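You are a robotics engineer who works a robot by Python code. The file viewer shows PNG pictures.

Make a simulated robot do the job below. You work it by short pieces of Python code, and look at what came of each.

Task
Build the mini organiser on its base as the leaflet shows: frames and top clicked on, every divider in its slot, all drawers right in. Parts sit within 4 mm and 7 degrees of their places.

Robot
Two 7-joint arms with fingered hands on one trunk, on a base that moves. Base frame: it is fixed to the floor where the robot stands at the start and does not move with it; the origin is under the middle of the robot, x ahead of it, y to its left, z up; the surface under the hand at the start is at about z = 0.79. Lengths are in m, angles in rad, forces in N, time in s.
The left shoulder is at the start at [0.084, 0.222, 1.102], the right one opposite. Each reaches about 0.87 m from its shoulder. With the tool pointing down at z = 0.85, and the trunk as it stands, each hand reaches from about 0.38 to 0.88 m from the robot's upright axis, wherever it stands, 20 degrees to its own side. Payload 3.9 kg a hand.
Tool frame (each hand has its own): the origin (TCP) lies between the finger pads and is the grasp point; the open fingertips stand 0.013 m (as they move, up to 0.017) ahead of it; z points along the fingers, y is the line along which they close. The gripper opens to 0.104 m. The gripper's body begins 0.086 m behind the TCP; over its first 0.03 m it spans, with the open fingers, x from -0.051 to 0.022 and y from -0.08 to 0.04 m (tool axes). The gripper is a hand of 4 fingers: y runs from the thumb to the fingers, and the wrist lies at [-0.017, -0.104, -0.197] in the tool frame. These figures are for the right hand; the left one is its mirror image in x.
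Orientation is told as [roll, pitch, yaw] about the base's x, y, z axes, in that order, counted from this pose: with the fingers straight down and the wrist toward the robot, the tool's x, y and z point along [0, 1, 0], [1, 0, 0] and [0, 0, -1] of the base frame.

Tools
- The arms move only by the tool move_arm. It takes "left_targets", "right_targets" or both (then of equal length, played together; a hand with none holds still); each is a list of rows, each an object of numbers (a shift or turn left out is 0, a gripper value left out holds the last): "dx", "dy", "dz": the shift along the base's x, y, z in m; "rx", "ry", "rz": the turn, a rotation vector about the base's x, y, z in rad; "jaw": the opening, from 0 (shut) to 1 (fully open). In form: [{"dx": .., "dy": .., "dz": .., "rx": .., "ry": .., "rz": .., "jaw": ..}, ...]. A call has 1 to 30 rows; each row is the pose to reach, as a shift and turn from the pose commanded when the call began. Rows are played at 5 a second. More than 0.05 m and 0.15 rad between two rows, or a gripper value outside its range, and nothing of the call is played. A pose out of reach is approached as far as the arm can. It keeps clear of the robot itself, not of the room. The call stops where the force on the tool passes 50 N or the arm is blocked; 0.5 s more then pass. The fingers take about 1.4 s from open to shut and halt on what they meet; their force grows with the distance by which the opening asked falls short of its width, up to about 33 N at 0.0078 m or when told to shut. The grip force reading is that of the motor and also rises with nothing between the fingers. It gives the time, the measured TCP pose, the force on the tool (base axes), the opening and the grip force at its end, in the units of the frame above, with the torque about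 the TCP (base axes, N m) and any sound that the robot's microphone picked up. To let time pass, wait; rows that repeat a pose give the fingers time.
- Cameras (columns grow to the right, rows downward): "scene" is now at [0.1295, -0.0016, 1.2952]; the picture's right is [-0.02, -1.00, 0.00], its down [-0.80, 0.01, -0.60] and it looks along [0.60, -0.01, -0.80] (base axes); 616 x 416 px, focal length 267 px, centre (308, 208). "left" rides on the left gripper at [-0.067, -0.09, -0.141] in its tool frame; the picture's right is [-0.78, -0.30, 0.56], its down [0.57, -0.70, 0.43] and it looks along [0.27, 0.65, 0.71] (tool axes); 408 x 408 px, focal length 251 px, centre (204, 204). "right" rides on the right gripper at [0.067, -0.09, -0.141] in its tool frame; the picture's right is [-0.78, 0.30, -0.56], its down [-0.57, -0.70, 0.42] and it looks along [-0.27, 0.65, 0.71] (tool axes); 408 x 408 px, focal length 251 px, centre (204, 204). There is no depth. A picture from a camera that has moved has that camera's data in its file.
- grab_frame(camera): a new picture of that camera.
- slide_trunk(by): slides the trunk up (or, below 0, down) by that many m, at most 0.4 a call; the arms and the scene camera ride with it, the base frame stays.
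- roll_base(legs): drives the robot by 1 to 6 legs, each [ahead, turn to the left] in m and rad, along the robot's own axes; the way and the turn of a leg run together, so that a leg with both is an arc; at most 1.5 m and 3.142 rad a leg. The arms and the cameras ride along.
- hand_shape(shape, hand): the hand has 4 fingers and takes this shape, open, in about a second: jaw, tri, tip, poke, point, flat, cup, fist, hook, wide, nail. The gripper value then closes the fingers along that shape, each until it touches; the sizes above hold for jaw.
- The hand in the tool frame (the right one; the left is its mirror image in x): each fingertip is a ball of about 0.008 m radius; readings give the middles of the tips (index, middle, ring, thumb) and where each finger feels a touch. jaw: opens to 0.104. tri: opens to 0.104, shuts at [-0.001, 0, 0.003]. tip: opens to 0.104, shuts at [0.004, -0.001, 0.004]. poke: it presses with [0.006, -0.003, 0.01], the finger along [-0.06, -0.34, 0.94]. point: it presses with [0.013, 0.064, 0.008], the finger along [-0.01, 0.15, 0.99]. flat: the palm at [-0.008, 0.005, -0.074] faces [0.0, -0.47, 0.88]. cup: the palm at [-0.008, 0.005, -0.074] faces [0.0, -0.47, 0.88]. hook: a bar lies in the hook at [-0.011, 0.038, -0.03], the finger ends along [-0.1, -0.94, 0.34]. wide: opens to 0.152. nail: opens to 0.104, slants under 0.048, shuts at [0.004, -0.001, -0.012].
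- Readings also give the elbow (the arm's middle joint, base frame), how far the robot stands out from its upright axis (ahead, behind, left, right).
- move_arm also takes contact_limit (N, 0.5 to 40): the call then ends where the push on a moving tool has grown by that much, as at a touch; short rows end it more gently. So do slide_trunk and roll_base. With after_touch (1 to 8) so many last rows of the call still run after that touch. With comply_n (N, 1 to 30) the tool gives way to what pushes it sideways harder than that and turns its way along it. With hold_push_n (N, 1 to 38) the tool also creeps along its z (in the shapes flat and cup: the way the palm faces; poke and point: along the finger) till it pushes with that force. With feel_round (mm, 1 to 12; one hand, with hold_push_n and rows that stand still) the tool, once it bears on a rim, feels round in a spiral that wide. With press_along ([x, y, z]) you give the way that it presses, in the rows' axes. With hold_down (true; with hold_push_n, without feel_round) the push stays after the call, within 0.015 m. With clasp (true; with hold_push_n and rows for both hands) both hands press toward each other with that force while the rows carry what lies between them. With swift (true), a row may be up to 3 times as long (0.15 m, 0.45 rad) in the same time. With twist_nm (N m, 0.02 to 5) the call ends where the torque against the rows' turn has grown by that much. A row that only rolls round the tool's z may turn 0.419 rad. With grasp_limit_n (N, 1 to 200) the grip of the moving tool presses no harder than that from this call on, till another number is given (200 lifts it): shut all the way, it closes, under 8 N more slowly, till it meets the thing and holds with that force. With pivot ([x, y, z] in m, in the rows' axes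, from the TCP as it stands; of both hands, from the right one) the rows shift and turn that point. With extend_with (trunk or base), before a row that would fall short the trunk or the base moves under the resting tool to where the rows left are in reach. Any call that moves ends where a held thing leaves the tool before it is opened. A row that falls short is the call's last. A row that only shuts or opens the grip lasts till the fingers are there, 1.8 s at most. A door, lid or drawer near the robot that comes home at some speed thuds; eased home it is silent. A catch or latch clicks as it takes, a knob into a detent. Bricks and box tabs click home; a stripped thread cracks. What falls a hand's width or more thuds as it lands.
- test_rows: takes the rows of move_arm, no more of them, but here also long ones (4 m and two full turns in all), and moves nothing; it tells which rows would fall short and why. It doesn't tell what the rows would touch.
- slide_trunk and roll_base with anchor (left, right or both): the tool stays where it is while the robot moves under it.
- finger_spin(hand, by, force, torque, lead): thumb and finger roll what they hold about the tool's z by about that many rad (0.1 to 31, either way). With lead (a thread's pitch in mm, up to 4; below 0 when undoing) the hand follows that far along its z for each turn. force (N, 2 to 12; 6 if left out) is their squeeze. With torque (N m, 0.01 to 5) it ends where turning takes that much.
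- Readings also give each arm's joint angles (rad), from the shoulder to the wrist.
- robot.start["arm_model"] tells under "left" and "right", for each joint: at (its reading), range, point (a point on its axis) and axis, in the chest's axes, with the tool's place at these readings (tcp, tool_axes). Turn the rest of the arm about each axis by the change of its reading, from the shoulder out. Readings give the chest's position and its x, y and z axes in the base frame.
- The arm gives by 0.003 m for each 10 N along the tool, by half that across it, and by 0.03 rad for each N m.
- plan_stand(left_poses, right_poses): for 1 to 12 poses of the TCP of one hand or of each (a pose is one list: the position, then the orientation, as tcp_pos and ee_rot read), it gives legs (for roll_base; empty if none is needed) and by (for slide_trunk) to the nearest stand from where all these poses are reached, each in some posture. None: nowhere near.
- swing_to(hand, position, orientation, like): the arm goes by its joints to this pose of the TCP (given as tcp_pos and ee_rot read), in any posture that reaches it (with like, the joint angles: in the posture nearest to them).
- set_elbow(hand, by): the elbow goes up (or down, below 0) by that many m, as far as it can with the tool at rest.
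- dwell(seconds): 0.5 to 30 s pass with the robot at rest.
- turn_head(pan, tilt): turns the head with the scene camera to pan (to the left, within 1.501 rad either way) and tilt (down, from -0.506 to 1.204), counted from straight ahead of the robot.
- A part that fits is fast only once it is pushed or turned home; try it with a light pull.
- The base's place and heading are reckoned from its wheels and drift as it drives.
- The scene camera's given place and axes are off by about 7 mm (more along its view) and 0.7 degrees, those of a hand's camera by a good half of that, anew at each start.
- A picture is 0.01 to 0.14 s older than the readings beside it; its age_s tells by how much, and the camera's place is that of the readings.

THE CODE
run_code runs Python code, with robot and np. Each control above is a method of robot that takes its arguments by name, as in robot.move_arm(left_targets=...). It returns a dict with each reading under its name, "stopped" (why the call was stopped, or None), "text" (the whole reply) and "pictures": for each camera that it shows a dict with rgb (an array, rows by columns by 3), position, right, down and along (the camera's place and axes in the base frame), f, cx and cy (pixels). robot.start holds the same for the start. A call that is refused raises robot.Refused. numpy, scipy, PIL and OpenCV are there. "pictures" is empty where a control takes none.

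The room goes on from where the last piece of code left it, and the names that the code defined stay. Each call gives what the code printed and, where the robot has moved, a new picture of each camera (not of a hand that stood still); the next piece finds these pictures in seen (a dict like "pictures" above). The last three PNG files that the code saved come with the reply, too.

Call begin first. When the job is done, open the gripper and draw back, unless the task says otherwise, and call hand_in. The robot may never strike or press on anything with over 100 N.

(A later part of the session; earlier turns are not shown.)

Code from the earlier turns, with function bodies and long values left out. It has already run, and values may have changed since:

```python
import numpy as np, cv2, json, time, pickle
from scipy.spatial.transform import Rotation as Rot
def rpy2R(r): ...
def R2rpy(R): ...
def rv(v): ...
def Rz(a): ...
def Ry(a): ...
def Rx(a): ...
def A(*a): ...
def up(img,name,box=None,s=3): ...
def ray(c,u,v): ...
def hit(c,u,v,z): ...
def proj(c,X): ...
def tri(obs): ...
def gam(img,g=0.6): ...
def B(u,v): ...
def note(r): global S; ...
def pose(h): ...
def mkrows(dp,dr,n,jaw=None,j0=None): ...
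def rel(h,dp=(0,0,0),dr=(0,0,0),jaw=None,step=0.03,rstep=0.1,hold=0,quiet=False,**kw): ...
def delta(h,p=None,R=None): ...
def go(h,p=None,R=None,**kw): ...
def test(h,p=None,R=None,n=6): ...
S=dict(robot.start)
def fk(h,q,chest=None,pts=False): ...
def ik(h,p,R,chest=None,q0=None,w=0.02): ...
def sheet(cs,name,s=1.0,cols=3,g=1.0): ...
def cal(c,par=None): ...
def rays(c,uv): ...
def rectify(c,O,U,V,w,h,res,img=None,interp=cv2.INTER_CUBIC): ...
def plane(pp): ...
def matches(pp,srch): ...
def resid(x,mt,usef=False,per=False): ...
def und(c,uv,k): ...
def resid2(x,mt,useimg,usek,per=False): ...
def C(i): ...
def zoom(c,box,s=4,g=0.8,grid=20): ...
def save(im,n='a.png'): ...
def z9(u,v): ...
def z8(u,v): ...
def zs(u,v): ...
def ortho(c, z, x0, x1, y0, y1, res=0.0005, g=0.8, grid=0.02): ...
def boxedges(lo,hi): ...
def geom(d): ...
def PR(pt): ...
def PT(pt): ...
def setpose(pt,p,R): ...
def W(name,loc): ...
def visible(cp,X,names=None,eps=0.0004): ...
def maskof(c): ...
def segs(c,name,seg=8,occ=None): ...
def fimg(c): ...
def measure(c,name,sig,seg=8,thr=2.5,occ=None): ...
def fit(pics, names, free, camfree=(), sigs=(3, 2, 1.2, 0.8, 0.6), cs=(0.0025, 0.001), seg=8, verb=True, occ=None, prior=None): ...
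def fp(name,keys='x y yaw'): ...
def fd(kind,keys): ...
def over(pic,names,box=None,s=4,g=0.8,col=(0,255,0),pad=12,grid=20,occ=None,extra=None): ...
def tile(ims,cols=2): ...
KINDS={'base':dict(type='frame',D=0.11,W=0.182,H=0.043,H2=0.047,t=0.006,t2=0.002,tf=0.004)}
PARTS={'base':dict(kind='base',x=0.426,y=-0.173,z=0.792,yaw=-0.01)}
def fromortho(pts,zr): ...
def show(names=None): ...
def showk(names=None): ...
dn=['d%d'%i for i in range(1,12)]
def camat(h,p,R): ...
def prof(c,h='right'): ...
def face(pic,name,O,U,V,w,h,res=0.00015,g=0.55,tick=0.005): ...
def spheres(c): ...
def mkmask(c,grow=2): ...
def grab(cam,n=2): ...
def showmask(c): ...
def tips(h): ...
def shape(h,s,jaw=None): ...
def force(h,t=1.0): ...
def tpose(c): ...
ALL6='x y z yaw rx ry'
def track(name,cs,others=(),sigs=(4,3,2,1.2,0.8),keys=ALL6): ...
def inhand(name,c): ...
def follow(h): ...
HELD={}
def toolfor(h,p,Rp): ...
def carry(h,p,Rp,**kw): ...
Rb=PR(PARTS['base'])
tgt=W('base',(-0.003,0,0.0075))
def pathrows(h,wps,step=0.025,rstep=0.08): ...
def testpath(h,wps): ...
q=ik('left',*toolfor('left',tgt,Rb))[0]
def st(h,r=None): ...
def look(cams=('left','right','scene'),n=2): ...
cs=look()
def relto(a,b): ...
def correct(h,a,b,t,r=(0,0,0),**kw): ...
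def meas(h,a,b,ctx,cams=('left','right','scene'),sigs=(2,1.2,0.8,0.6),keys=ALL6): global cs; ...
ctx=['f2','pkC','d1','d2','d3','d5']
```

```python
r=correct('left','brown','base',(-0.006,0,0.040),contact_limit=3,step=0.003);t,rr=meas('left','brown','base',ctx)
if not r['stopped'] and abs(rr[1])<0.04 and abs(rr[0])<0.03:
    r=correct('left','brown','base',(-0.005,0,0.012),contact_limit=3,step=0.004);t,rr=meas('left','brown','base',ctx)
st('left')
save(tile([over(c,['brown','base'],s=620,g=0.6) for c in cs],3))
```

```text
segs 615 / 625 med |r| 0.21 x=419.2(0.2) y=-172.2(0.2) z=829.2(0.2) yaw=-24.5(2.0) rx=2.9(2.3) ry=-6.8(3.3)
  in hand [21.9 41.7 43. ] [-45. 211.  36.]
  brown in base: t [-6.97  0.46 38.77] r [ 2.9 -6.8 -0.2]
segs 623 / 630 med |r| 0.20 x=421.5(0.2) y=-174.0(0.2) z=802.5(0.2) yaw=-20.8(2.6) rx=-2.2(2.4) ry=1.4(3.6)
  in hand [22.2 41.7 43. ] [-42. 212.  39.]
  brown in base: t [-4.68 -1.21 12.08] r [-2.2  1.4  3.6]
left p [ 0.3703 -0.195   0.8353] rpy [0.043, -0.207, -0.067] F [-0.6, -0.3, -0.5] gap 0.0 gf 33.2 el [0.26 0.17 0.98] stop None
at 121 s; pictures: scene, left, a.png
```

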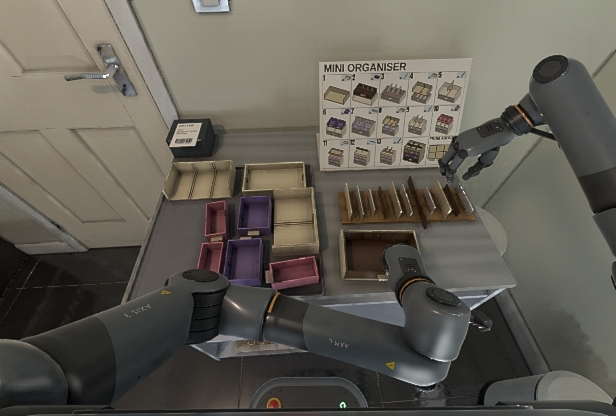

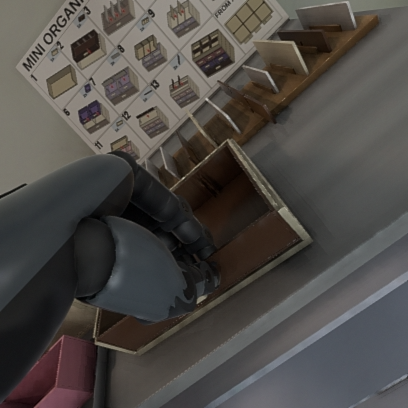

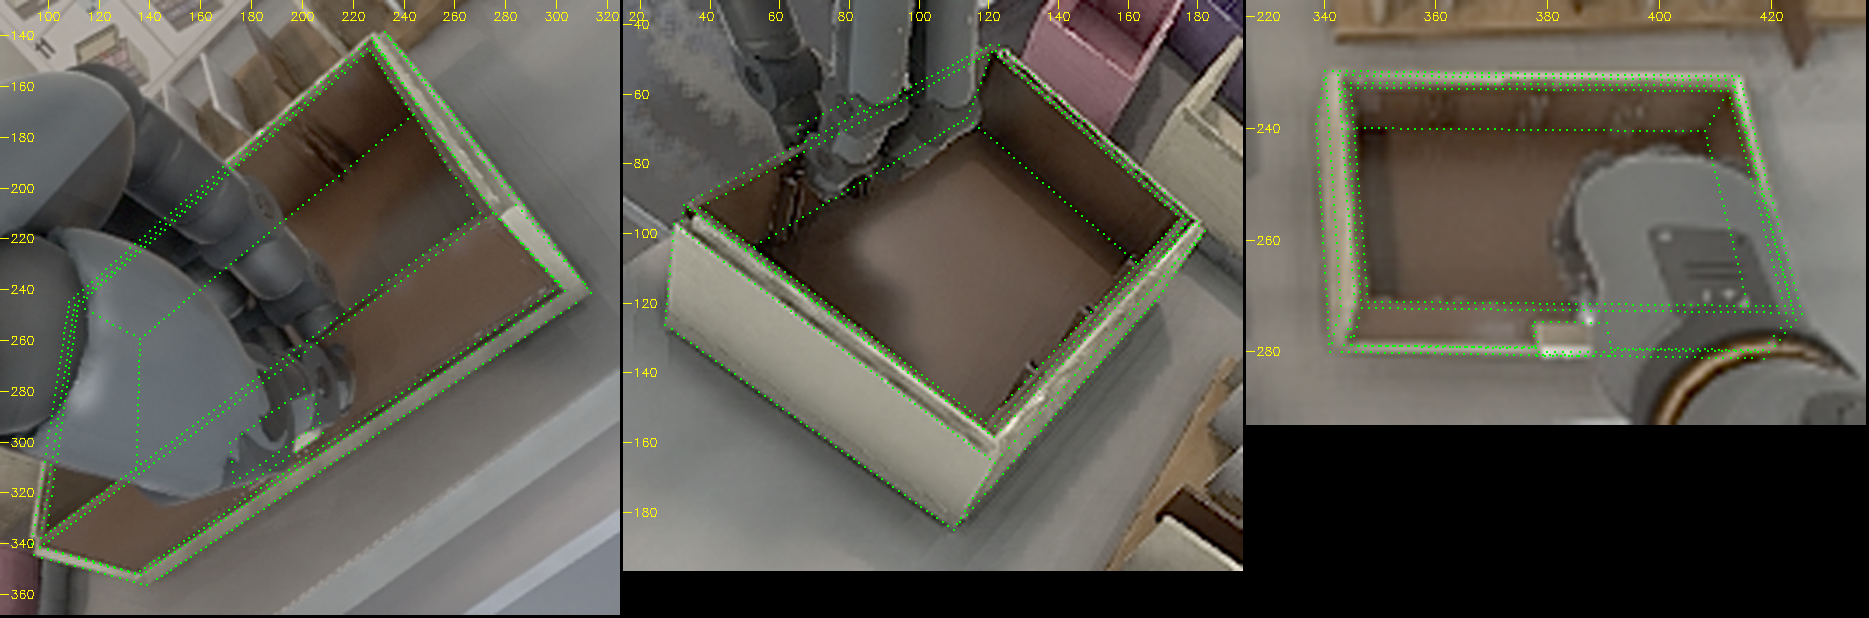

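```python
r=correct('left','brown','base',(-0.0035,0,0.009),contact_limit=3,step=0.002)
r=rel('left',(0,0,-0.007),contact_limit=2.5,step=0.001)
t,rr=meas('left','brown','base',ctx);force('left',1)
```

```text
left p [ 0.3694 -0.192   0.8313] rpy [0.045, -0.206, -0.065] F [0.0, -0.4, -0.9] gap 0.0 gf 32.8 el [0.26 0.17 0.98] stop stopped in row 4 (left hand): the force on the tool changed by as much as was asked; the commanded pose now lies on the row's line, as far along as the tool got
   >> stopped in row 4 (left hand): the force on the tool changed by as much as was asked; the commanded pose now lies on the row's line, as far along as the tool got
segs 622 / 634 med |r| 0.26 x=422.9(0.3) y=-172.3(0.2) z=798.4(0.3) yaw=-30.1(2.7) rx=7.4(2.8) ry=-1.1(3.8)
  in hand [20.4 42.5 41.7] [-29. 207.  32.]
  brown in base: t [-3.3   0.46  8.02] r [ 7.4 -1.1 -5.7]
  dwell left F [0.5, -0.9, 0.5] T [-0.04, 0.03, 0.01]
at 125 s; pictures: scene, left
```

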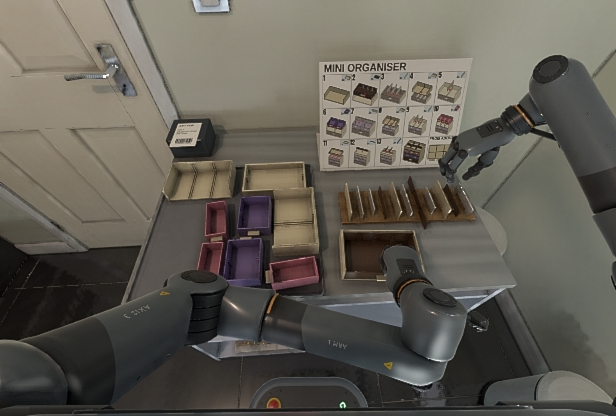

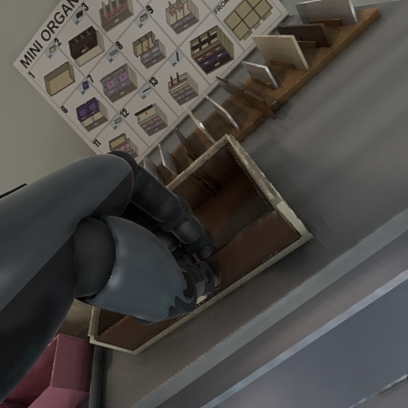

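```python
r=rel('left',Rb@A(0.004,0,0),contact_limit=4,step=0.001)
r=force('left',1);print(r['text'].split('\n')[3:6])
rel('left',jaw=0.14,hold=2)
rel('left',(-0.003,0,0.04),step=0.008)
go('left',A(0.42,-0.14,0.92),rpy2R([0,0,-0.5]),hold=1)
cs=look()
b0=dict(PARTS['base'])
fit(cs,['brown','base']+ctx+['d6','d7','d9'],fp('brown','x y z yaw')+fp('base'),camfree=[c['id'] for c in cs[:2]],sigs=(2,1.2,0.8,0.6)) if not PARTS['brown'].update(rx=0.,ry=0.) else None
relto('brown','base')
save(tile([over(c,['brown','base'],s=620,g=0.6) for c in cs],3))
```

```text
left p [ 0.3758 -0.1936  0.8297] rpy [0.044, -0.206, -0.069] F [-1.3, 0.6, 0.9] gap 0.0 gf 33.0 el [0.26 0.17 0.98] stop None
  dwell left F [-0.8, -0.6, -0.4] T [-0.02, -0.01, 0.02]
['left_ft_force: [-0.8, -0.6, -0.4]', 'left_mean force: [-0.99, -0.4, 0.37]', 'left_ft_torque: [-0.02, -0.01, 0.02]']
left p [ 0.3762 -0.1933  0.8295] rpy [0.045, -0.209, -0.067] F [0.6, 0.3, 0.4] gap 0.0174 gf 0.1 el [0.26 0.17 0.98] stop None
left p [ 0.3731 -0.1932  0.8702] rpy [0.045, -0.209, -0.067] F [-0.4, 0.3, 0.2] gap 0.0174 gf 0.0 el [0.27 0.17 0.98] stop None
left p [ 0.419  -0.1398  0.9183] rpy [0.001, 0.005, -0.503] F [0.5, -0.3, 0.3] gap 0.0174 gf 0.1 el [0.3  0.25 1.01] stop None
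segs 703 / 770 med |r| 0.21 x=423.3(0.2) y=-171.8(0.2) z=797.6(0.2) yaw=-24.5(1.9) x=427.9(0.2) y=-172.3(0.2) yaw=-21.9(1.9)
  brown in base: t [-4.59  0.44  7.18] r [ 0.   0.  -2.6]
at 132 s; pictures: scene, left, a.png
```

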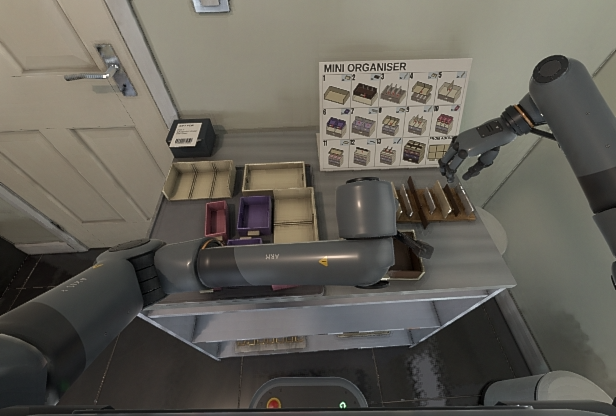

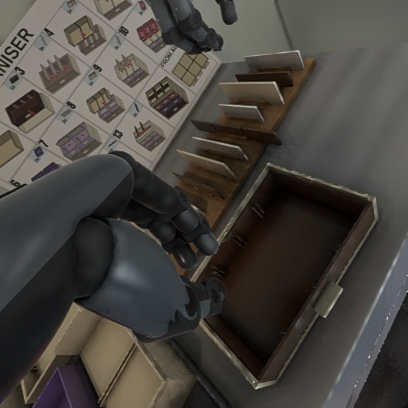

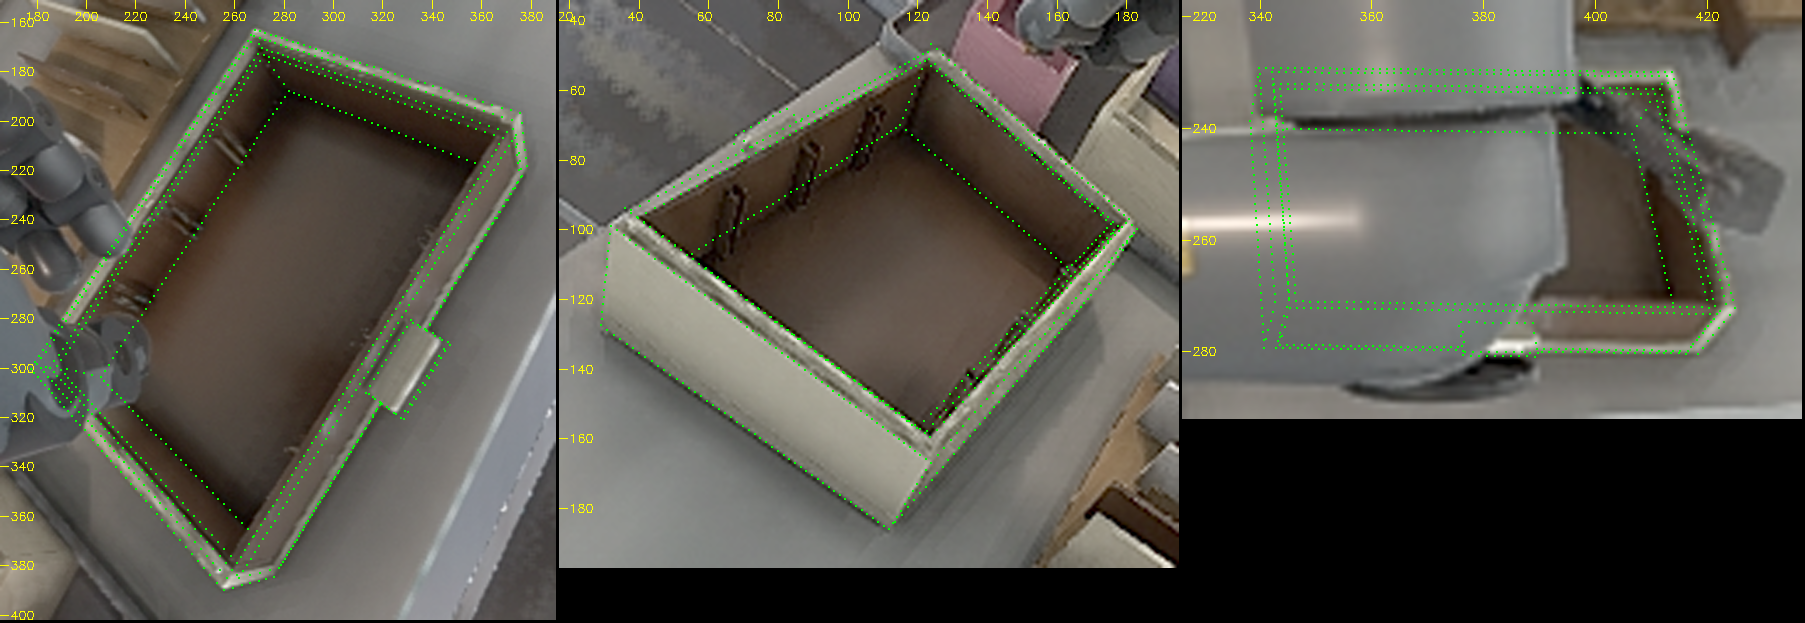

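```python
def score(cs,names):
    s=0
    for p in cs:
        c=C(p)
        for n in names:
            m=measure(c,n,0.6)
            if m is None or len(m['k'])==0: continue
            E=W(n,geom(KINDS[PARTS[n]['kind']])[0]);X=E[m['k'],0]+(E[m['k'],1]-E[m['k'],0])*m['t'][:,None]
            r=((proj(c,X)-m['m'])*m['n']).sum(1);s+=(m['w']*np.exp(-r**2/(2*0.35**2))).sum()
    return s
def multi(cs,name,keys='x y yaw',offs=None,sigs=(1.2,0.8,0.6),verb=True):
    p0=dict(PARTS[name]);out=[];R=PR(p0)
    offs=offs or [(0,0,0),(2,0,0),(-2,0,0),(0,2,0),(0,-2,0)]
    for o in offs:
        PARTS[name].update(p0);d=R@A(*o)/1000
        for k,v in zip('xyz',d): PARTS[name][k]+=float(v)
        fit(cs,[name],fp(name,keys),sigs=sigs,verb=False)
        out.append((score(cs,[name]),dict(PARTS[name])))
    out.sort(key=lambda a:-a[0]);PARTS[name].update(out[0][1])
    if verb: print('  multi',name,[(round(s),tuple((R.T@(PT(p)-PT(out[0][1]))*1000).round(1).tolist())) for s,p in out])
t=time.time()
multi(cs,'brown');
fit(cs,['brown','base']+ctx+['d6','d7','d9'],fp('brown','x y z yaw')+fp('base'),camfree=[c['id'] for c in cs[:2]],sigs=(0.8,0.6));relto('brown','base');print(time.time()-t)
# right hand to the rack
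shape('right','tri',0.10)
go('left',A(0.50,0.02,0.93),rpy2R([0,0,-0.8]),step=0.04,rstep=0.12)
def rackpose(n,depth=0.0035,dx=0.0,flip=False):
    p=PARTS[n];top=p['z']+KINDS[p['kind']]['H']
    q=W(n,(dx,0,0));q[2]=top-depth
    return q,rpy2R([0,0,p['yaw']+np.pi/2])
q,R=rackpose('d2');print(q)
go('right',q+A(0,0,0.05),R);go('right',q+A(0,0,0.027),R,hold=1)
cs=look();fit(cs,dn+['base','f2'],[],camfree=[c['id'] for c in cs[:2]],sigs=(2,1.2,0.8,0.6))
def tipsin(c,name):
    h=c['cam'];p,R=tpose(c);T=p+np.array(c[h+'_tips'])@R.T;L=(T-PT(PARTS[name]))@PR(PARTS[name])*1000;print('  tips in',name,L.round(1).tolist());return L/1000
tipsin(cs[1],'d2');print(tpose(cs[1])[0]-q,R2rpy(tpose(cs[1])[1]))
save(tile([over(c,['d1','d2','d3'],s=620,g=0.6,pad=40) for c in cs],3))
```

```text
multi brown [(159, (0.0, 0.0, 0.0)), (128, (-2.5, 0.0, 0.0)), (128, (-2.4, 0.0, 0.0)), (118, (-2.5, 2.6, 0.0)), (103, (-2.4, -1.8, 0.0))]
segs 743 / 787 med |r| 0.22 x=425.6(0.2) y=-171.8(0.2) z=797.4(0.2) yaw=-24.7(1.7) x=428.0(0.2) y=-172.3(0.2) yaw=-21.4(1.8)
  brown in base: t [-2.4   0.45  7.03] r [ 0.   0.  -3.3]
1.419689655303955
left p [0.4987 0.0205 0.9327] rpy [0.002, -0.003, -0.804] F [0.1, -0.4, -0.2] gap 0.0174 gf 0.1 el [0.26 0.4  1.06] stop None
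[ 0.5834 -0.146   0.8278]
right p [ 0.5804 -0.1485  0.8779] rpy [0.001, -0.002, 1.605] F [-0.1, -0.6, 1.0] gap 0.0098 gf 0.0 el [ 0.27 -0.36  1.03] stop None
right p [ 0.5838 -0.1436  0.8573] rpy [0.001, -0.002, 1.605] F [0.1, 0.8, -0.8] gap 0.0098 gf 0.0 el [ 0.27 -0.36  1.03] stop None
segs 786 / 799 med |r| 0.24 
  tips in d2 [[-7.4, 15.6, 52.1], [10.7, 16.0, 51.3], [30.4, -4.8, 109.8], [0.2, -10.3, 52.7]]
[0.0003 0.0026 0.0273] [0.0014 0.0002 1.6054]
at 139 s; pictures: scene, right, left, a.png
```

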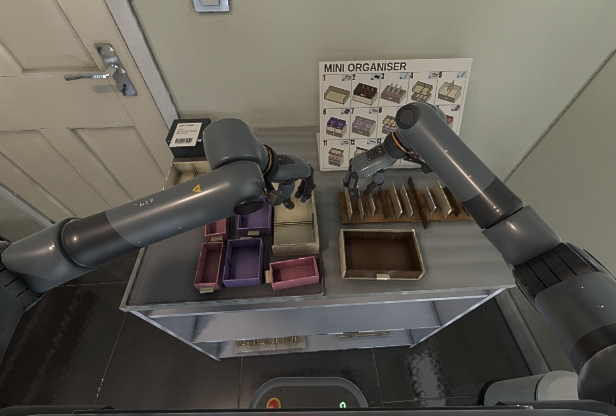

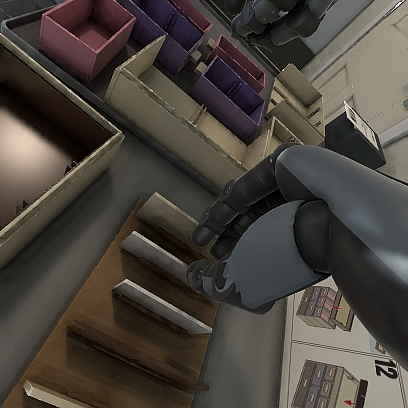

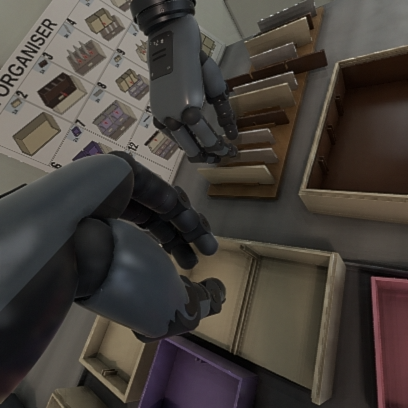

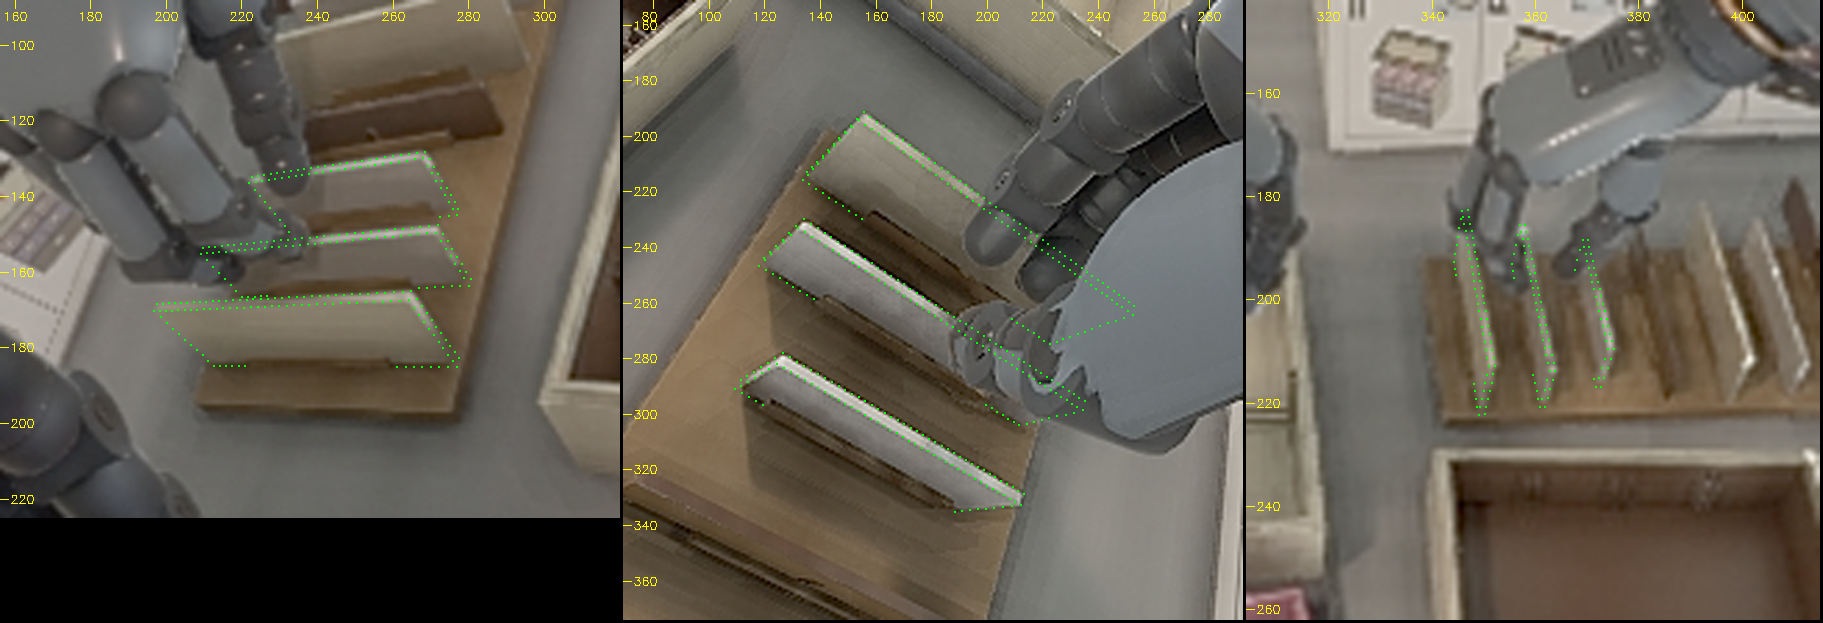

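```python
def loc(h,names,verb=False):
    c=grab(h,1);fit([c],names,[],camfree=[c['id']],sigs=(2,1.2,0.8,0.6),verb=verb,cs=(0.004,0.002));return c
LN=dn+['base','f2','pkC','puA']
c=loc('right',LN);p0,Rr0=tpose(c);cum=np.zeros(3)
for d in [(0,-.5,0)]*5+[(0,.5,0)]*4+[(0,0,0)]*2+[(0,0,2),(0,0,2),(0,0,-2),(0,0,-2),(1,0,0),(1,0,0),(-1,0,0),(-1,0,0)]:
    r=rel('right',A(*d)/1000,quiet=True);cum+=d
    c=loc('right',LN);p,R=tpose(c)
    print(cum,'vis err',((p-p0)*1000-cum).round(2),'rot',(Rot.from_matrix(R@Rr0.T).as_rotvec()*1000).round(1),'read err',((pose('right')[0]-p)*1000).round(1),'el',S['right_elbow'],S['chest position'],S['clock'])
```

```text
[ 0.  -0.5  0. ] vis err [0.18 0.62 0.43] rot [ 0.  -1.5  0.1] read err [-0.4 -2.1 -0.6] el [0.2722, -0.3634, 1.0277] [0.0006, -0.0002, 1.1964] 139.5
[ 0. -1.  0.] vis err [0.21 0.26 0.32] rot [ 0.1 -1.2 -0.2] read err [-0.4 -1.4 -0.6] el [0.2722, -0.3634, 1.0277] [0.0008, -0.0002, 1.1964] 139.8
[ 0.  -1.5  0. ] vis err [0.32 0.43 0.23] rot [-0.4 -1.1  0. ] read err [ 1.2 -1.6  1.5] el [0.2722, -0.3634, 1.0277] [0.0007, -0.0002, 1.1964] 140.3
[ 0. -2.  0.] vis err [0.39 0.09 0.15] rot [-0.4 -0.9 -0.3] read err [ 1.1 -0.8  1.4] el [0.2722, -0.3634, 1.0277] [0.0007, -0.0002, 1.1964] 140.6
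[ 0.  -2.5  0. ] vis err [0.44 0.34 0.07] rot [-0.4 -1.1 -0. ] read err [ 0.3 -1.8  0.8] el [0.2722, -0.3634, 1.0277] [0.0007, -0.0002, 1.1964] 141.0
[ 0. -2.  0.] vis err [ 0.56 -0.67  0.18] rot [-0.4 -0.5 -0.9] read err [ 0.1 -1.2  1.6] el [0.2702, -0.3603, 1.0284] [0.0007, -0.0002, 1.1964] 141.5
[ 0.  -1.5  0. ] vis err [ 0.6  -0.52  0.76] rot [-0.7 -0.9 -0.3] read err [ 0.1 -1.7  1. ] el [0.2702, -0.3603, 1.0284] [0.0007, -0.0002, 1.1964] 141.8
[ 0. -1.  0.] vis err [ 0.66 -0.9   0.73] rot [-0.4 -0.8 -0.1] read err [ 0.  -1.7  1.1] el [0.2702, -0.3603, 1.0284] [0.0007, -0.0002, 1.1964] 142.1
[ 0.  -0.5  0. ] vis err [ 0.68 -0.89  0.61] rot [-0.  -0.9 -0.2] read err [ 0.1 -0.6  1.1] el [0.2723, -0.3606, 1.026] [0.0007, -0.0002, 1.1964] 142.5
[ 0.  -0.5  0. ] vis err [ 0.8  -0.39  0.66] rot [-0.4 -1.2 -0.4] read err [-0.  -1.1  1.1] el [0.2723, -0.3606, 1.026] [0.0007, -0.0002, 1.1964] 142.8
[ 0.  -0.5  0. ] vis err [ 0.82 -0.42  0.68] rot [-0.2 -1.3 -0.3] read err [ 0.  -1.1  1.1] el [0.2723, -0.3606, 1.026] [0.0007, -0.0002, 1.1964] 143.1
[ 0.  -0.5  2. ] vis err [ 0.79 -0.46 -1.13] rot [-0.3 -0.7 -0.3] read err [-0.3 -0.6  1.8] el [0.27, -0.3585, 1.0271] [0.0007, -0.0002, 1.1964] 143.6
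[ 0.  -0.5  4. ] vis err [ 0.91 -0.48 -1.49] rot [-0.4 -0.9 -0.3] read err [ 1.  -0.7  1. ] el [0.27, -0.3585, 1.0271] [0.0007, -0.0002, 1.1965] 144.0
[ 0.  -0.5  2. ] vis err [ 0.3  -0.6  -0.65] rot [ 0.  -1.5 -0.5] read err [ 0.7 -0.1 -0.2] el [0.27, -0.3585, 1.0271] [0.0007, -0.0003, 1.1964] 144.7
[ 0.  -0.5  0. ] vis err [ 0.51 -0.3   1.08] rot [ 0.1 -0.9 -0.3] read err [-1.3 -1.3 -1.2] el [0.2689, -0.3619, 1.0235] [0.0007, -0.0002, 1.1964] 145.1
[ 1.  -0.5  0. ] vis err [-0.59 -0.59  0.14] rot [-0.4 -1.  -0.6] read err [ 0.4 -2.   0.3] el [0.2735, -0.3577, 1.029] [0.0007, -0.0002, 1.1964] 145.5
[ 2.  -0.5  0. ] vis err [-0.49 -0.51 -0.01] rot [-0.3 -0.9 -0.5] read err [ 0.8 -0.5  0.8] el [0.2707, -0.3587, 1.0254] [0.0007, -0.0002, 1.1964] 146.0
[ 1.  -0.5  0. ] vis err [ 0.84 -0.17 -0.23] rot [ 0.1 -1.3  0.1] read err [ 0.8 -1.7  2.1] el [0.2748, -0.358, 1.0241] [0.0007, -0.0002, 1.1964] 146.5
[ 0.  -0.5  0. ] vis err [ 1.14 -0.33 -0.02] rot [-0.7 -1.2 -0.3] read err [-0.7 -1.7 -1. ] el [0.2717, -0.3583, 1.0265] [0.0007, -0.0002, 1.1964] 147.0
at 147 s; pictures: scene
```

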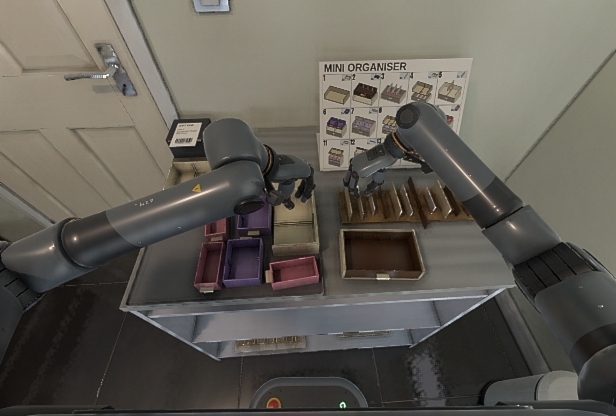

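```python
def settle(t=0.8): return note(robot.dwell(seconds=t))
settle();c=loc('right',LN);p0,Rr0=tpose(c);cum=np.zeros(3)
for d in [(0,-.3,0)]*3+[(0,.3,0)]*3+[(0,0,0)]+[(0,0,4),(0,0,-4),(.5,0,0),(.5,0,0),(-1,0,0),(0,0,20),(0,0,-20)]:
    r=rel('right',A(*d)/1000,quiet=True);cum+=d;settle()
    c=loc('right',LN);p,R=tpose(c)
    print(cum,'vis err',((p-p0)*1000-cum).round(2),'rot',(Rot.from_matrix(R@Rr0.T).as_rotvec()*1000).round(1),'read err',((pose('right')[0]-p)*1000).round(1),'el',S['right_elbow'],S['clock'])
```

```text
[ 0.  -0.3  0. ] vis err [ 0.16 -0.76 -0.19] rot [-0.   0.2 -0. ] read err [ 0.7 -0.5  0. ] el [0.2685, -0.3618, 1.0264] 149.1
[ 0.  -0.6  0. ] vis err [ 0.15 -0.4  -0.2 ] rot [-0.   0.3  0. ] read err [ 0.7 -0.4  0. ] el [0.2685, -0.3618, 1.0264] 150.2
[ 0.  -0.9  0. ] vis err [ 0.29 -0.05 -1.38] rot [-0.2  0.4  0.2] read err [ 0.1 -0.8 -0.5] el [0.2668, -0.3607, 1.0263] 151.5
[ 0.  -0.6  0. ] vis err [-0.56 -0.45 -0.55] rot [-0.2  0.4 -0.1] read err [-0.  -1.1 -0.1] el [0.2668, -0.3607, 1.0263] 152.7
[ 0.  -0.3  0. ] vis err [-0.43  0.36 -0.77] rot [0.2 0.1 0.1] read err [-0.6 -1.3  0.9] el [0.2668, -0.3607, 1.0263] 154.0
[0. 0. 0.] vis err [-0.43  0.01 -0.8 ] rot [0.1 0.1 0.1] read err [-0.6 -1.3  0.9] el [0.2668, -0.3607, 1.0263] 155.1
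[0. 0. 0.] vis err [-0.45  0.02 -0.79] rot [ 0.3 -0.1  0.1] read err [-0.6 -1.4  0.9] el [0.2668, -0.3607, 1.0263] 156.2
[0. 0. 4.] vis err [-0.25 -0.05 -0.94] rot [0.2 0.3 0. ] read err [ 0.4 -1.1  1.1] el [0.2707, -0.3596, 1.0269] 157.5
[0. 0. 0.] vis err [ 0.86  0.02 -1.2 ] rot [0.2 0.5 0.1] read err [-0.1 -1.7  0.2] el [0.268, -0.3573, 1.0271] 158.8
[0.5 0.  0. ] vis err [ 0.38 -0.05 -1.14] rot [ 0.1  0.2 -0. ] read err [-0.1 -1.6  0.3] el [0.268, -0.3573, 1.0271] 159.9
[1. 0. 0.] vis err [ 0.07 -0.15 -0.17] rot [-0.3  0.   0. ] read err [ 0.3 -1.   0.4] el [0.2714, -0.3615, 1.0282] 161.2
[0. 0. 0.] vis err [ 0.59 -0.08 -0.63] rot [0.2 1.8 1.6] read err [-0.3 -0.3  0.7] el [0.2703, -0.361, 1.0253] 162.5
[ 0.  0. 20.] vis err [-0.11 -1.46 -0.64] rot [ 0.4  0.7 -0. ] read err [ 0.4 -1.  -0. ] el [0.2729, -0.3621, 1.0324] 164.0
[0. 0. 0.] vis err [ 0.21 -1.12 -0.21] rot [ 0.2  0.3 -0. ] read err [ 0.2 -1.2  1.5] el [0.27, -0.359, 1.0288] 165.5
at 166 s; pictures: scene
```

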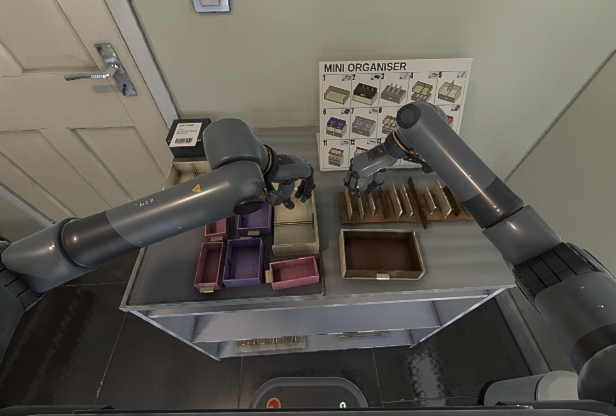

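```python
def look(cams=('left','right','scene'),n=2,wait=0.5):
    if wait: settle(wait)
    return [grab(k,n) for k in cams]
def totrue(h,c,q,R=None,**kw):
    p,Rc=tpose(c);dr=np.zeros(3) if R is None else Rot.from_matrix(R@Rc.T).as_rotvec()
    kw.setdefault('quiet',True)
    return rel(h,q-p,dr,**kw)
q,R=rackpose('d2')
c=look(['right'])[0];fit([c],LN,[],camfree=[c['id']],sigs=(2,1.2,0.8,0.6))
totrue('right',c,q+A(0,-0.001,0.022),R)
r=rel('right',(0,0,-0.022),step=0.003,contact_limit=3)
cs=look();fit(cs,LN,[],camfree=[c['id'] for c in cs[:2]],sigs=(2,1.2,0.8,0.6));tipsin(cs[1],'d2');print(S['right_touch'] if 'right_touch' in S['text'] else 'no touch')
save(tile([over(c,['d1','d2','d3'],s=620,g=0.6,pad=40) for c in cs],3))
```

```text
segs 443 / 446 med |r| 0.20 
right p [ 0.5834 -0.1484  0.8286] rpy [0.001, -0.004, 1.603] F [-0.4, 0.0, 0.6] gap 0.0098 gf 0.0 el [ 0.27 -0.36  1.02] stop None
segs 986 / 1007 med |r| 0.25 
  tips in d2 [[-8.0, 12.6, 25.0], [10.1, 13.0, 24.2], [29.8, -7.8, 82.7], [-0.3, -13.3, 25.6]]
[None, [-0.0106, 0.0394, -0.0111], None, None]
at 170 s; pictures: scene, right, a.png
```

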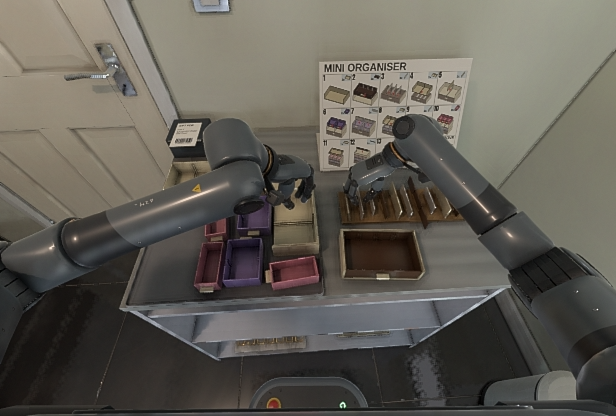

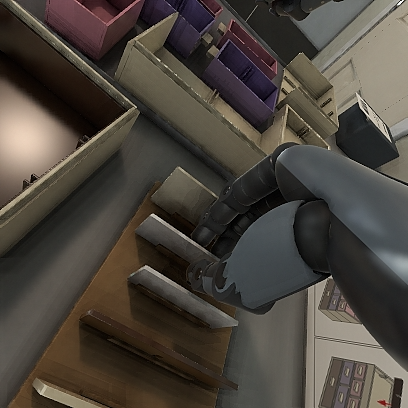

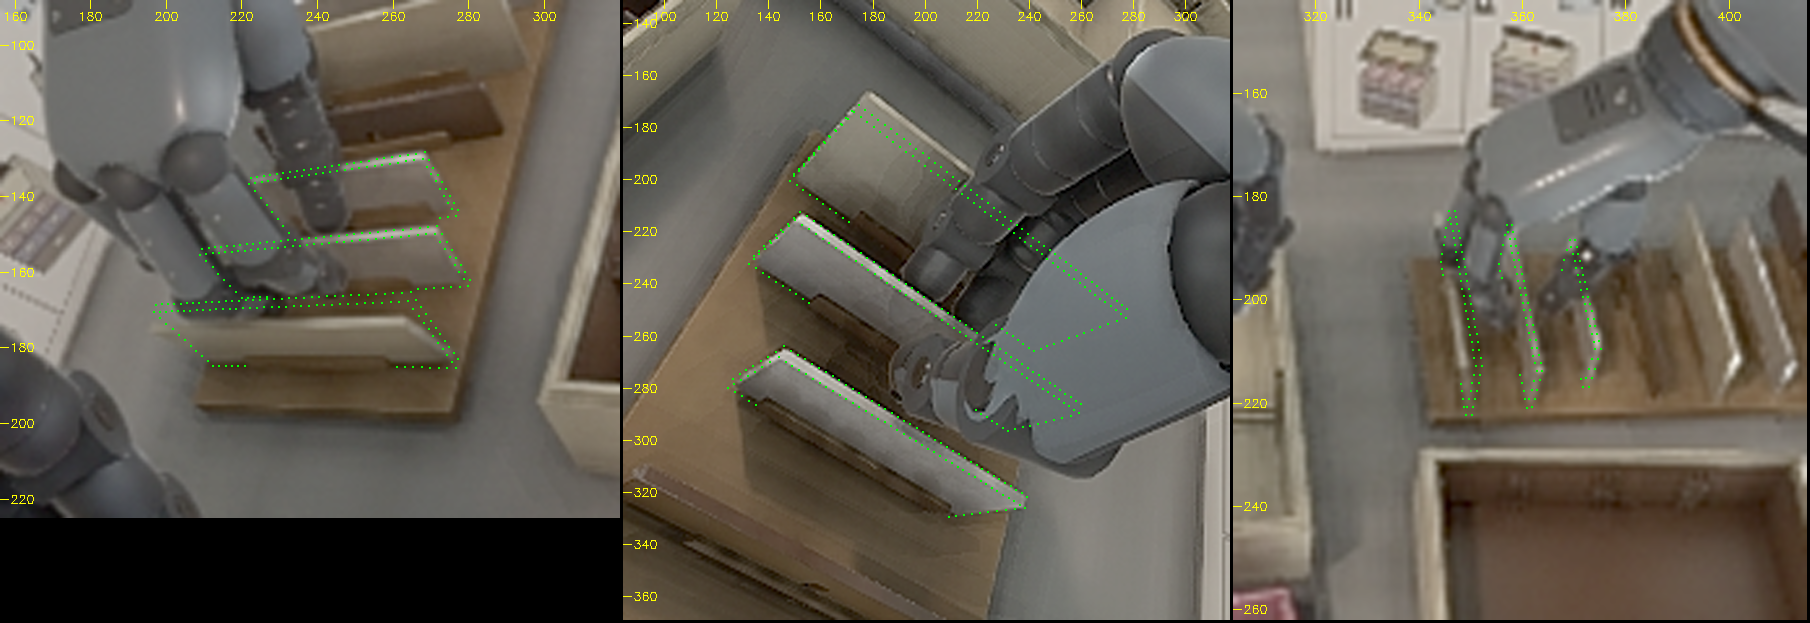

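```python
r=rel('right',jaw=0,hold=2,grasp_limit_n=15);tips('right')
r=rel('right',(0,0,0.02),step=0.003,contact_limit=5)
r=rel('right',(0,0,0.03),step=0.008)
cs=look()
PARTS['d2']['z']+=0.05
track('d2',cs,['d3','d4','d5','d6','d7','base','f2'],sigs=(3,2,1.2,0.8,0.6));inhand('d2',cs[1])
save(tile([over(c,['d1','d2','d3'],s=620,g=0.6,pad=30) for c in cs],3))
```

```text
right p [ 0.5847 -0.1473  0.8291] rpy [0.001, -0.004, 1.605] F [0.8, 0.5, -0.4] gap 0.0 gf 14.4 el [ 0.27 -0.36  1.02] stop None
  tips [[0.0069, 0.0064, 0.0044], [-0.0103, 0.0066, 0.0025], [-0.0301, -0.007, -0.0593], [0.0, -0.0078, 0.0013]] [('right_touch', [[0.0067, 0.0016, 0.0045], [-0.0101, 0.0013, 0.0023], None, [0.0001, -0.0028, 0.002]])]
right p [ 0.5845 -0.1473  0.8486] rpy [0.001, -0.002, 1.605] F [0.0, -0.7, 0.0] gap 0.0 gf 15.1 el [ 0.27 -0.36  1.02] stop None
right p [ 0.5826 -0.1471  0.8768] rpy [0.001, -0.002, 1.605] F [0.3, 0.4, -1.1] gap 0.0 gf 15.2 el [ 0.27 -0.36  1.03] stop None
segs 668 / 683 med |r| 0.25 x=583.7(0.5) y=-148.0(0.7) z=849.8(1.1) yaw=25.5(20.8) rx=-81.7(12.5) ry=-10.7(27.4)
  in hand [-1.  -2.5 26.1] [  -74.    55. -1579.]
at 178 s; pictures: scene, right, a.png
```

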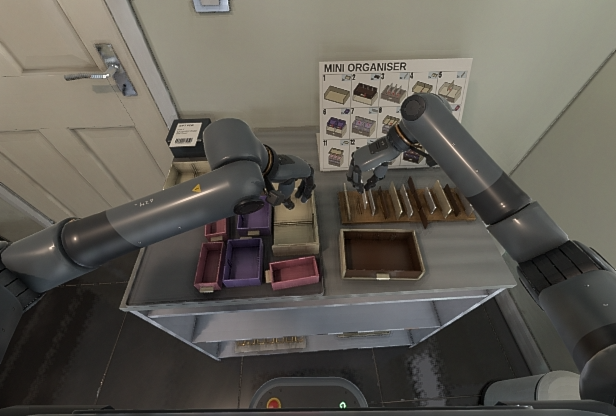

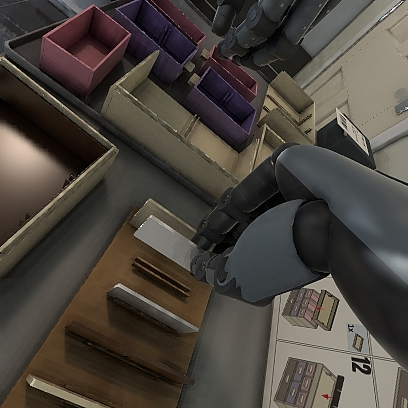

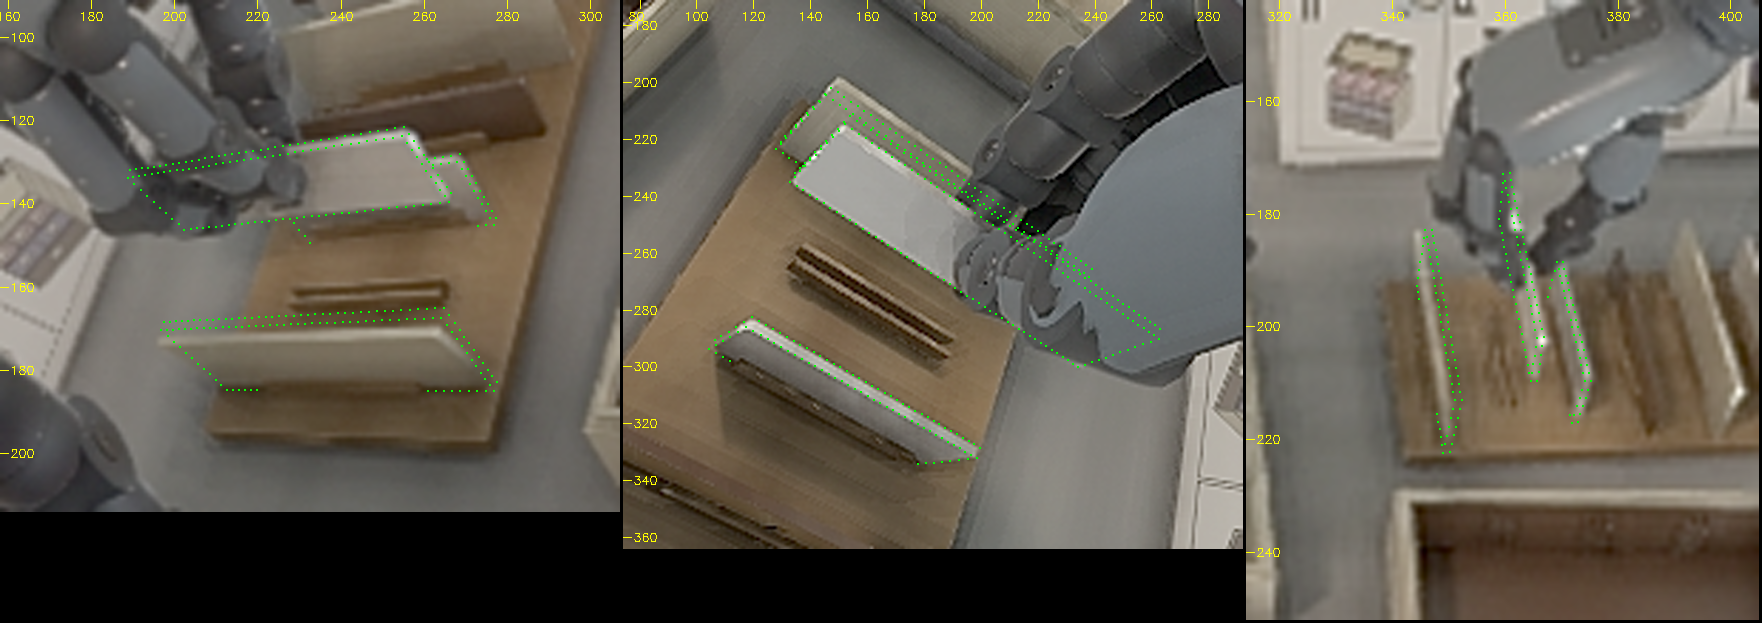

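```python
lib6=r'''
def sph(c):
    r=c.get('raw',c)
    if 'sph' not in r:
        L=spheres(r);r['sph']=(np.array([a for a,b in L]),np.array([b for a,b in L]))
    return r['sph']
def handvis(c,X):
    Cn,Rr=sph(c);o=c['position'];D=X-o;L=np.linalg.norm(D,axis=1);D=D/L[:,None]
    Q=Cn-o;keep=np.linalg.norm(Q,axis=1)>Rr*1.1;Q=Q[keep];Rr=Rr[keep]
    t=D@Q.T;d2=(Q**2).sum(1)[None]-t**2;ins=d2<(Rr[None]+0.0005)**2
    tin=t-np.sqrt(np.maximum(Rr[None]**2-d2,0))
    return ~(ins&(t>0)&(tin<L[:,None])).any(1)
def segs(c,name,seg=8,occ=None):
    pt=PARTS[name];E=W(name,geom(KINDS[pt['kind']])[0]);out=[]
    if KINDS[pt['kind']]['type']=='plate': seg=min(seg,6)
    for k,(p,q) in enumerate(E):
        if k in pt.get('skip',()): continue
        if min((p-c['position'])@c['along'],(q-c['position'])@c['along'])<0.02: continue
        L=np.linalg.norm(proj(c,p)-proj(c,q))
        if L<7 or L>3000: continue
        n=max(1,int((L-4)/seg)); m=2/L
        for i in range(n): out.append((k,m+(1-2*m)*i/n,m+(1-2*m)*(i+1)/n))
    if not out: return np.zeros((0,3)),E
    out=np.array(out);k=out[:,0].astype(int);ok=np.ones(len(out),bool);M=maskof(c)
    for t in(out[:,1],out[:,2]):
        X=E[k,0]+(E[k,1]-E[k,0])*t[:,None];uv=proj(c,X)
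        ins=(uv[:,0]>3)&(uv[:,1]>3)&(uv[:,0]<M.shape[1]-3)&(uv[:,1]<M.shape[0]-3)
        if 'left_tips' in c: ins&=handvis(c,X)
        else: ins[ins]=M[uv[ins,1].astype(int),uv[ins,0].astype(int)]>0
        ok&=ins&visible(c['position'],X,occ)
    return out[ok],E
def clearance(pl=None,pr=None):
    c={'cam':'x','chest':(S['chest position'],None)}
    for h,pp in(('left',pl),('right',pr)):
        c[h+'_pose']=pp or pose(h);c[h+'_tips']=S[h+'_fingertips'];c[h+'_elbow']=S[h+'_elbow']
    L=spheres(c);X=np.array([a for a,b in L]);Rr=np.array([b for a,b in L])
    c2=dict(c);n=None
    # split: the right hand's spheres come first
    pl_,Rl_=c['left_pose'];t0=pl_+Rl_@np.array(c['left_tips'][3]);n=int(np.argmin(np.linalg.norm(X-t0,axis=1)))
    D=np.linalg.norm(X[:n,None]-X[None,n:],axis=2)-Rr[:n,None]-Rr[None,n:]
    return D.min()
'''
open('lib6.py','w').write(lib6); exec(lib6)
PARTS['d1']['rx']=-0.12
fit(cs,['d1'],fp('d1','y rx'),sigs=(1.2,0.8,0.6),prior=dict(rx=0.3))
PRI=dict(rx=0.3,ry=0.1,yaw=0.1)
def track(name,cs,others=(),sigs=(4,3,2,1.2,0.8),keys=ALL6,extra=()):
    return fit(cs,[name]+list(others),fp(name,keys)+list(extra),camfree=[c['id'] for c in cs if c['cam']!='scene'],sigs=sigs,prior=PRI)
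track('d2',cs,['d3','d4','d5','d6','d7','base','f2'],sigs=(1.2,0.8,0.6));inhand('d2',cs[1])
Rd=PR(PARTS['brown'])
hp=toolfor('right',W('brown',(0,0,0.05)),Rd);print(hp[0],R2rpy(hp[1]))
for p,o in [((0.47,-0.04,0.89),(0,0,-0.6)),((0.43,-0.04,0.89),(0,0,-0.2)),((0.40,-0.05,0.89),(0,0,0.1)),((0.47,-0.02,0.88),(0,0,-0.9))]:
    cc=camat('left',A(*p),rpy2R(o));print(p,o,cc['position'],proj(cc,W('brown',[(-0.05,0,0.04),(0.05,0,0.04)])).round(0).tolist(),clearance((A(*p),rpy2R(o)),hp))
```

```text
segs 62 / 63 med |r| 0.18 y=-113.1(0.6) rx=-115.6(14.1)
segs 774 / 791 med |r| 0.23 x=583.9(0.3) y=-148.3(0.4) z=850.4(0.5) yaw=16.9(11.0) rx=-88.3(8.0) ry=-29.3(15.6)
  in hand [-1.2 -2.8 25.6] [  -93.    46. -1587.]
[ 0.4252 -0.1713  0.8732] [ 0.0292 -0.0886  1.5622]
(0.47, -0.04, 0.89) (0, 0, -0.6) [ 0.3647 -0.0522  1.0298] [[445.0, 170.0], [301.0, 149.0]] 0.06524738835952616
(0.43, -0.04, 0.89) (0, 0, -0.2) [ 0.3378 -0.0922  1.0298] [[442.0, 215.0], [321.0, 144.0]] 0.07008709985521838
(0.4, -0.05, 0.89) (0, 0, 0.1) [ 0.3273 -0.1272  1.0298] [[419.0, 245.0], [335.0, 143.0]] 0.06696538054935755
(0.47, -0.02, 0.88) (0, 0, -0.9) [ 0.3658 -0.0005  1.0198] [[380.0, 108.0], [261.0, 129.0]] 0.0771336115349911
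at 178 s; pictures: none, as the robot has not moved
```

```python
go('left',A(0.465,-0.03,0.885),rpy2R([0,0,-0.9]))
rel('right',(0,0,0.02),quiet=True)
carry('right',W('brown',(0,0,0.06)),Rd,step=0.025)
ctx=['base','pkC','f2','d3','d4','d5','d6','d7']
def meas(h,a,b,ctx,cams=('left','right','scene'),sigs=(2,1.2,0.8,0.6),keys=ALL6,extra=()):
    global cs
    cs=look(cams);follow(h)
    own=[c for c in cs if c['cam']==h][0]
    fit(cs,[b]+list(ctx),list(extra),camfree=[c['id'] for c in cs if c['cam']!='scene'],sigs=(2,1.2,0.8),verb=False)
    name,t,Rr=HELD[h];p,R=tpose(own);setpose(PARTS[name],p+R@t,R@Rr)
    track(a,cs,[b]+list(ctx),sigs,keys,extra);inhand(a,own)
    return relto(a,b)
meas('right','d2','brown',ctx)
correct('right','d2','brown',(0,0,0.046));meas('right','d2','brown',ctx)
def slotpts(name,ys): return np.array([W(name,(x,y,0.031)) for y in ys for x in(-0.047,0.047)])
save(tile([over(c,['d2'],s=800,g=0.55,pad=25,extra=slotpts('brown',[0])) for c in cs[:2]],3))
```

```text
left p [ 0.4652 -0.0332  0.886 ] rpy [0.003, 0.0, -0.901] F [-0.1, -0.4, -0.3] gap 0.0174 gf 0.1 el [0.26 0.37 1.03] stop None
right p [ 0.4265 -0.1715  0.8837] rpy [0.03, -0.086, 1.562] F [-0.4, 0.2, 0.4] gap 0.0 gf 14.5 el [ 0.13 -0.44  1.01] stop None
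segs 1084 / 1106 med |r| 0.24 x=424.3(0.2) y=-172.2(0.2) z=856.5(0.2) yaw=-16.0(5.1) rx=30.5(6.6) ry=19.5(5.8)
  in hand [-0.6 -2.7 26.4] [  -48.    31. -1580.]
  d2 in brown: t [-1.23 -0.35 59.06] r [30.4 19.7  8.6]
segs 1075 / 1106 med |r| 0.25 x=424.9(0.2) y=-170.9(0.2) z=844.0(0.3) yaw=-20.4(6.8) rx=19.1(7.5) ry=-5.5(8.0)
  in hand [-0.6 -2.6 26.2] [  -41.    13. -1576.]
  d2 in brown: t [-0.69  0.93 46.53] r [19.2 -5.5  4.2]
at 184 s; pictures: scene, right, left, a.png
```

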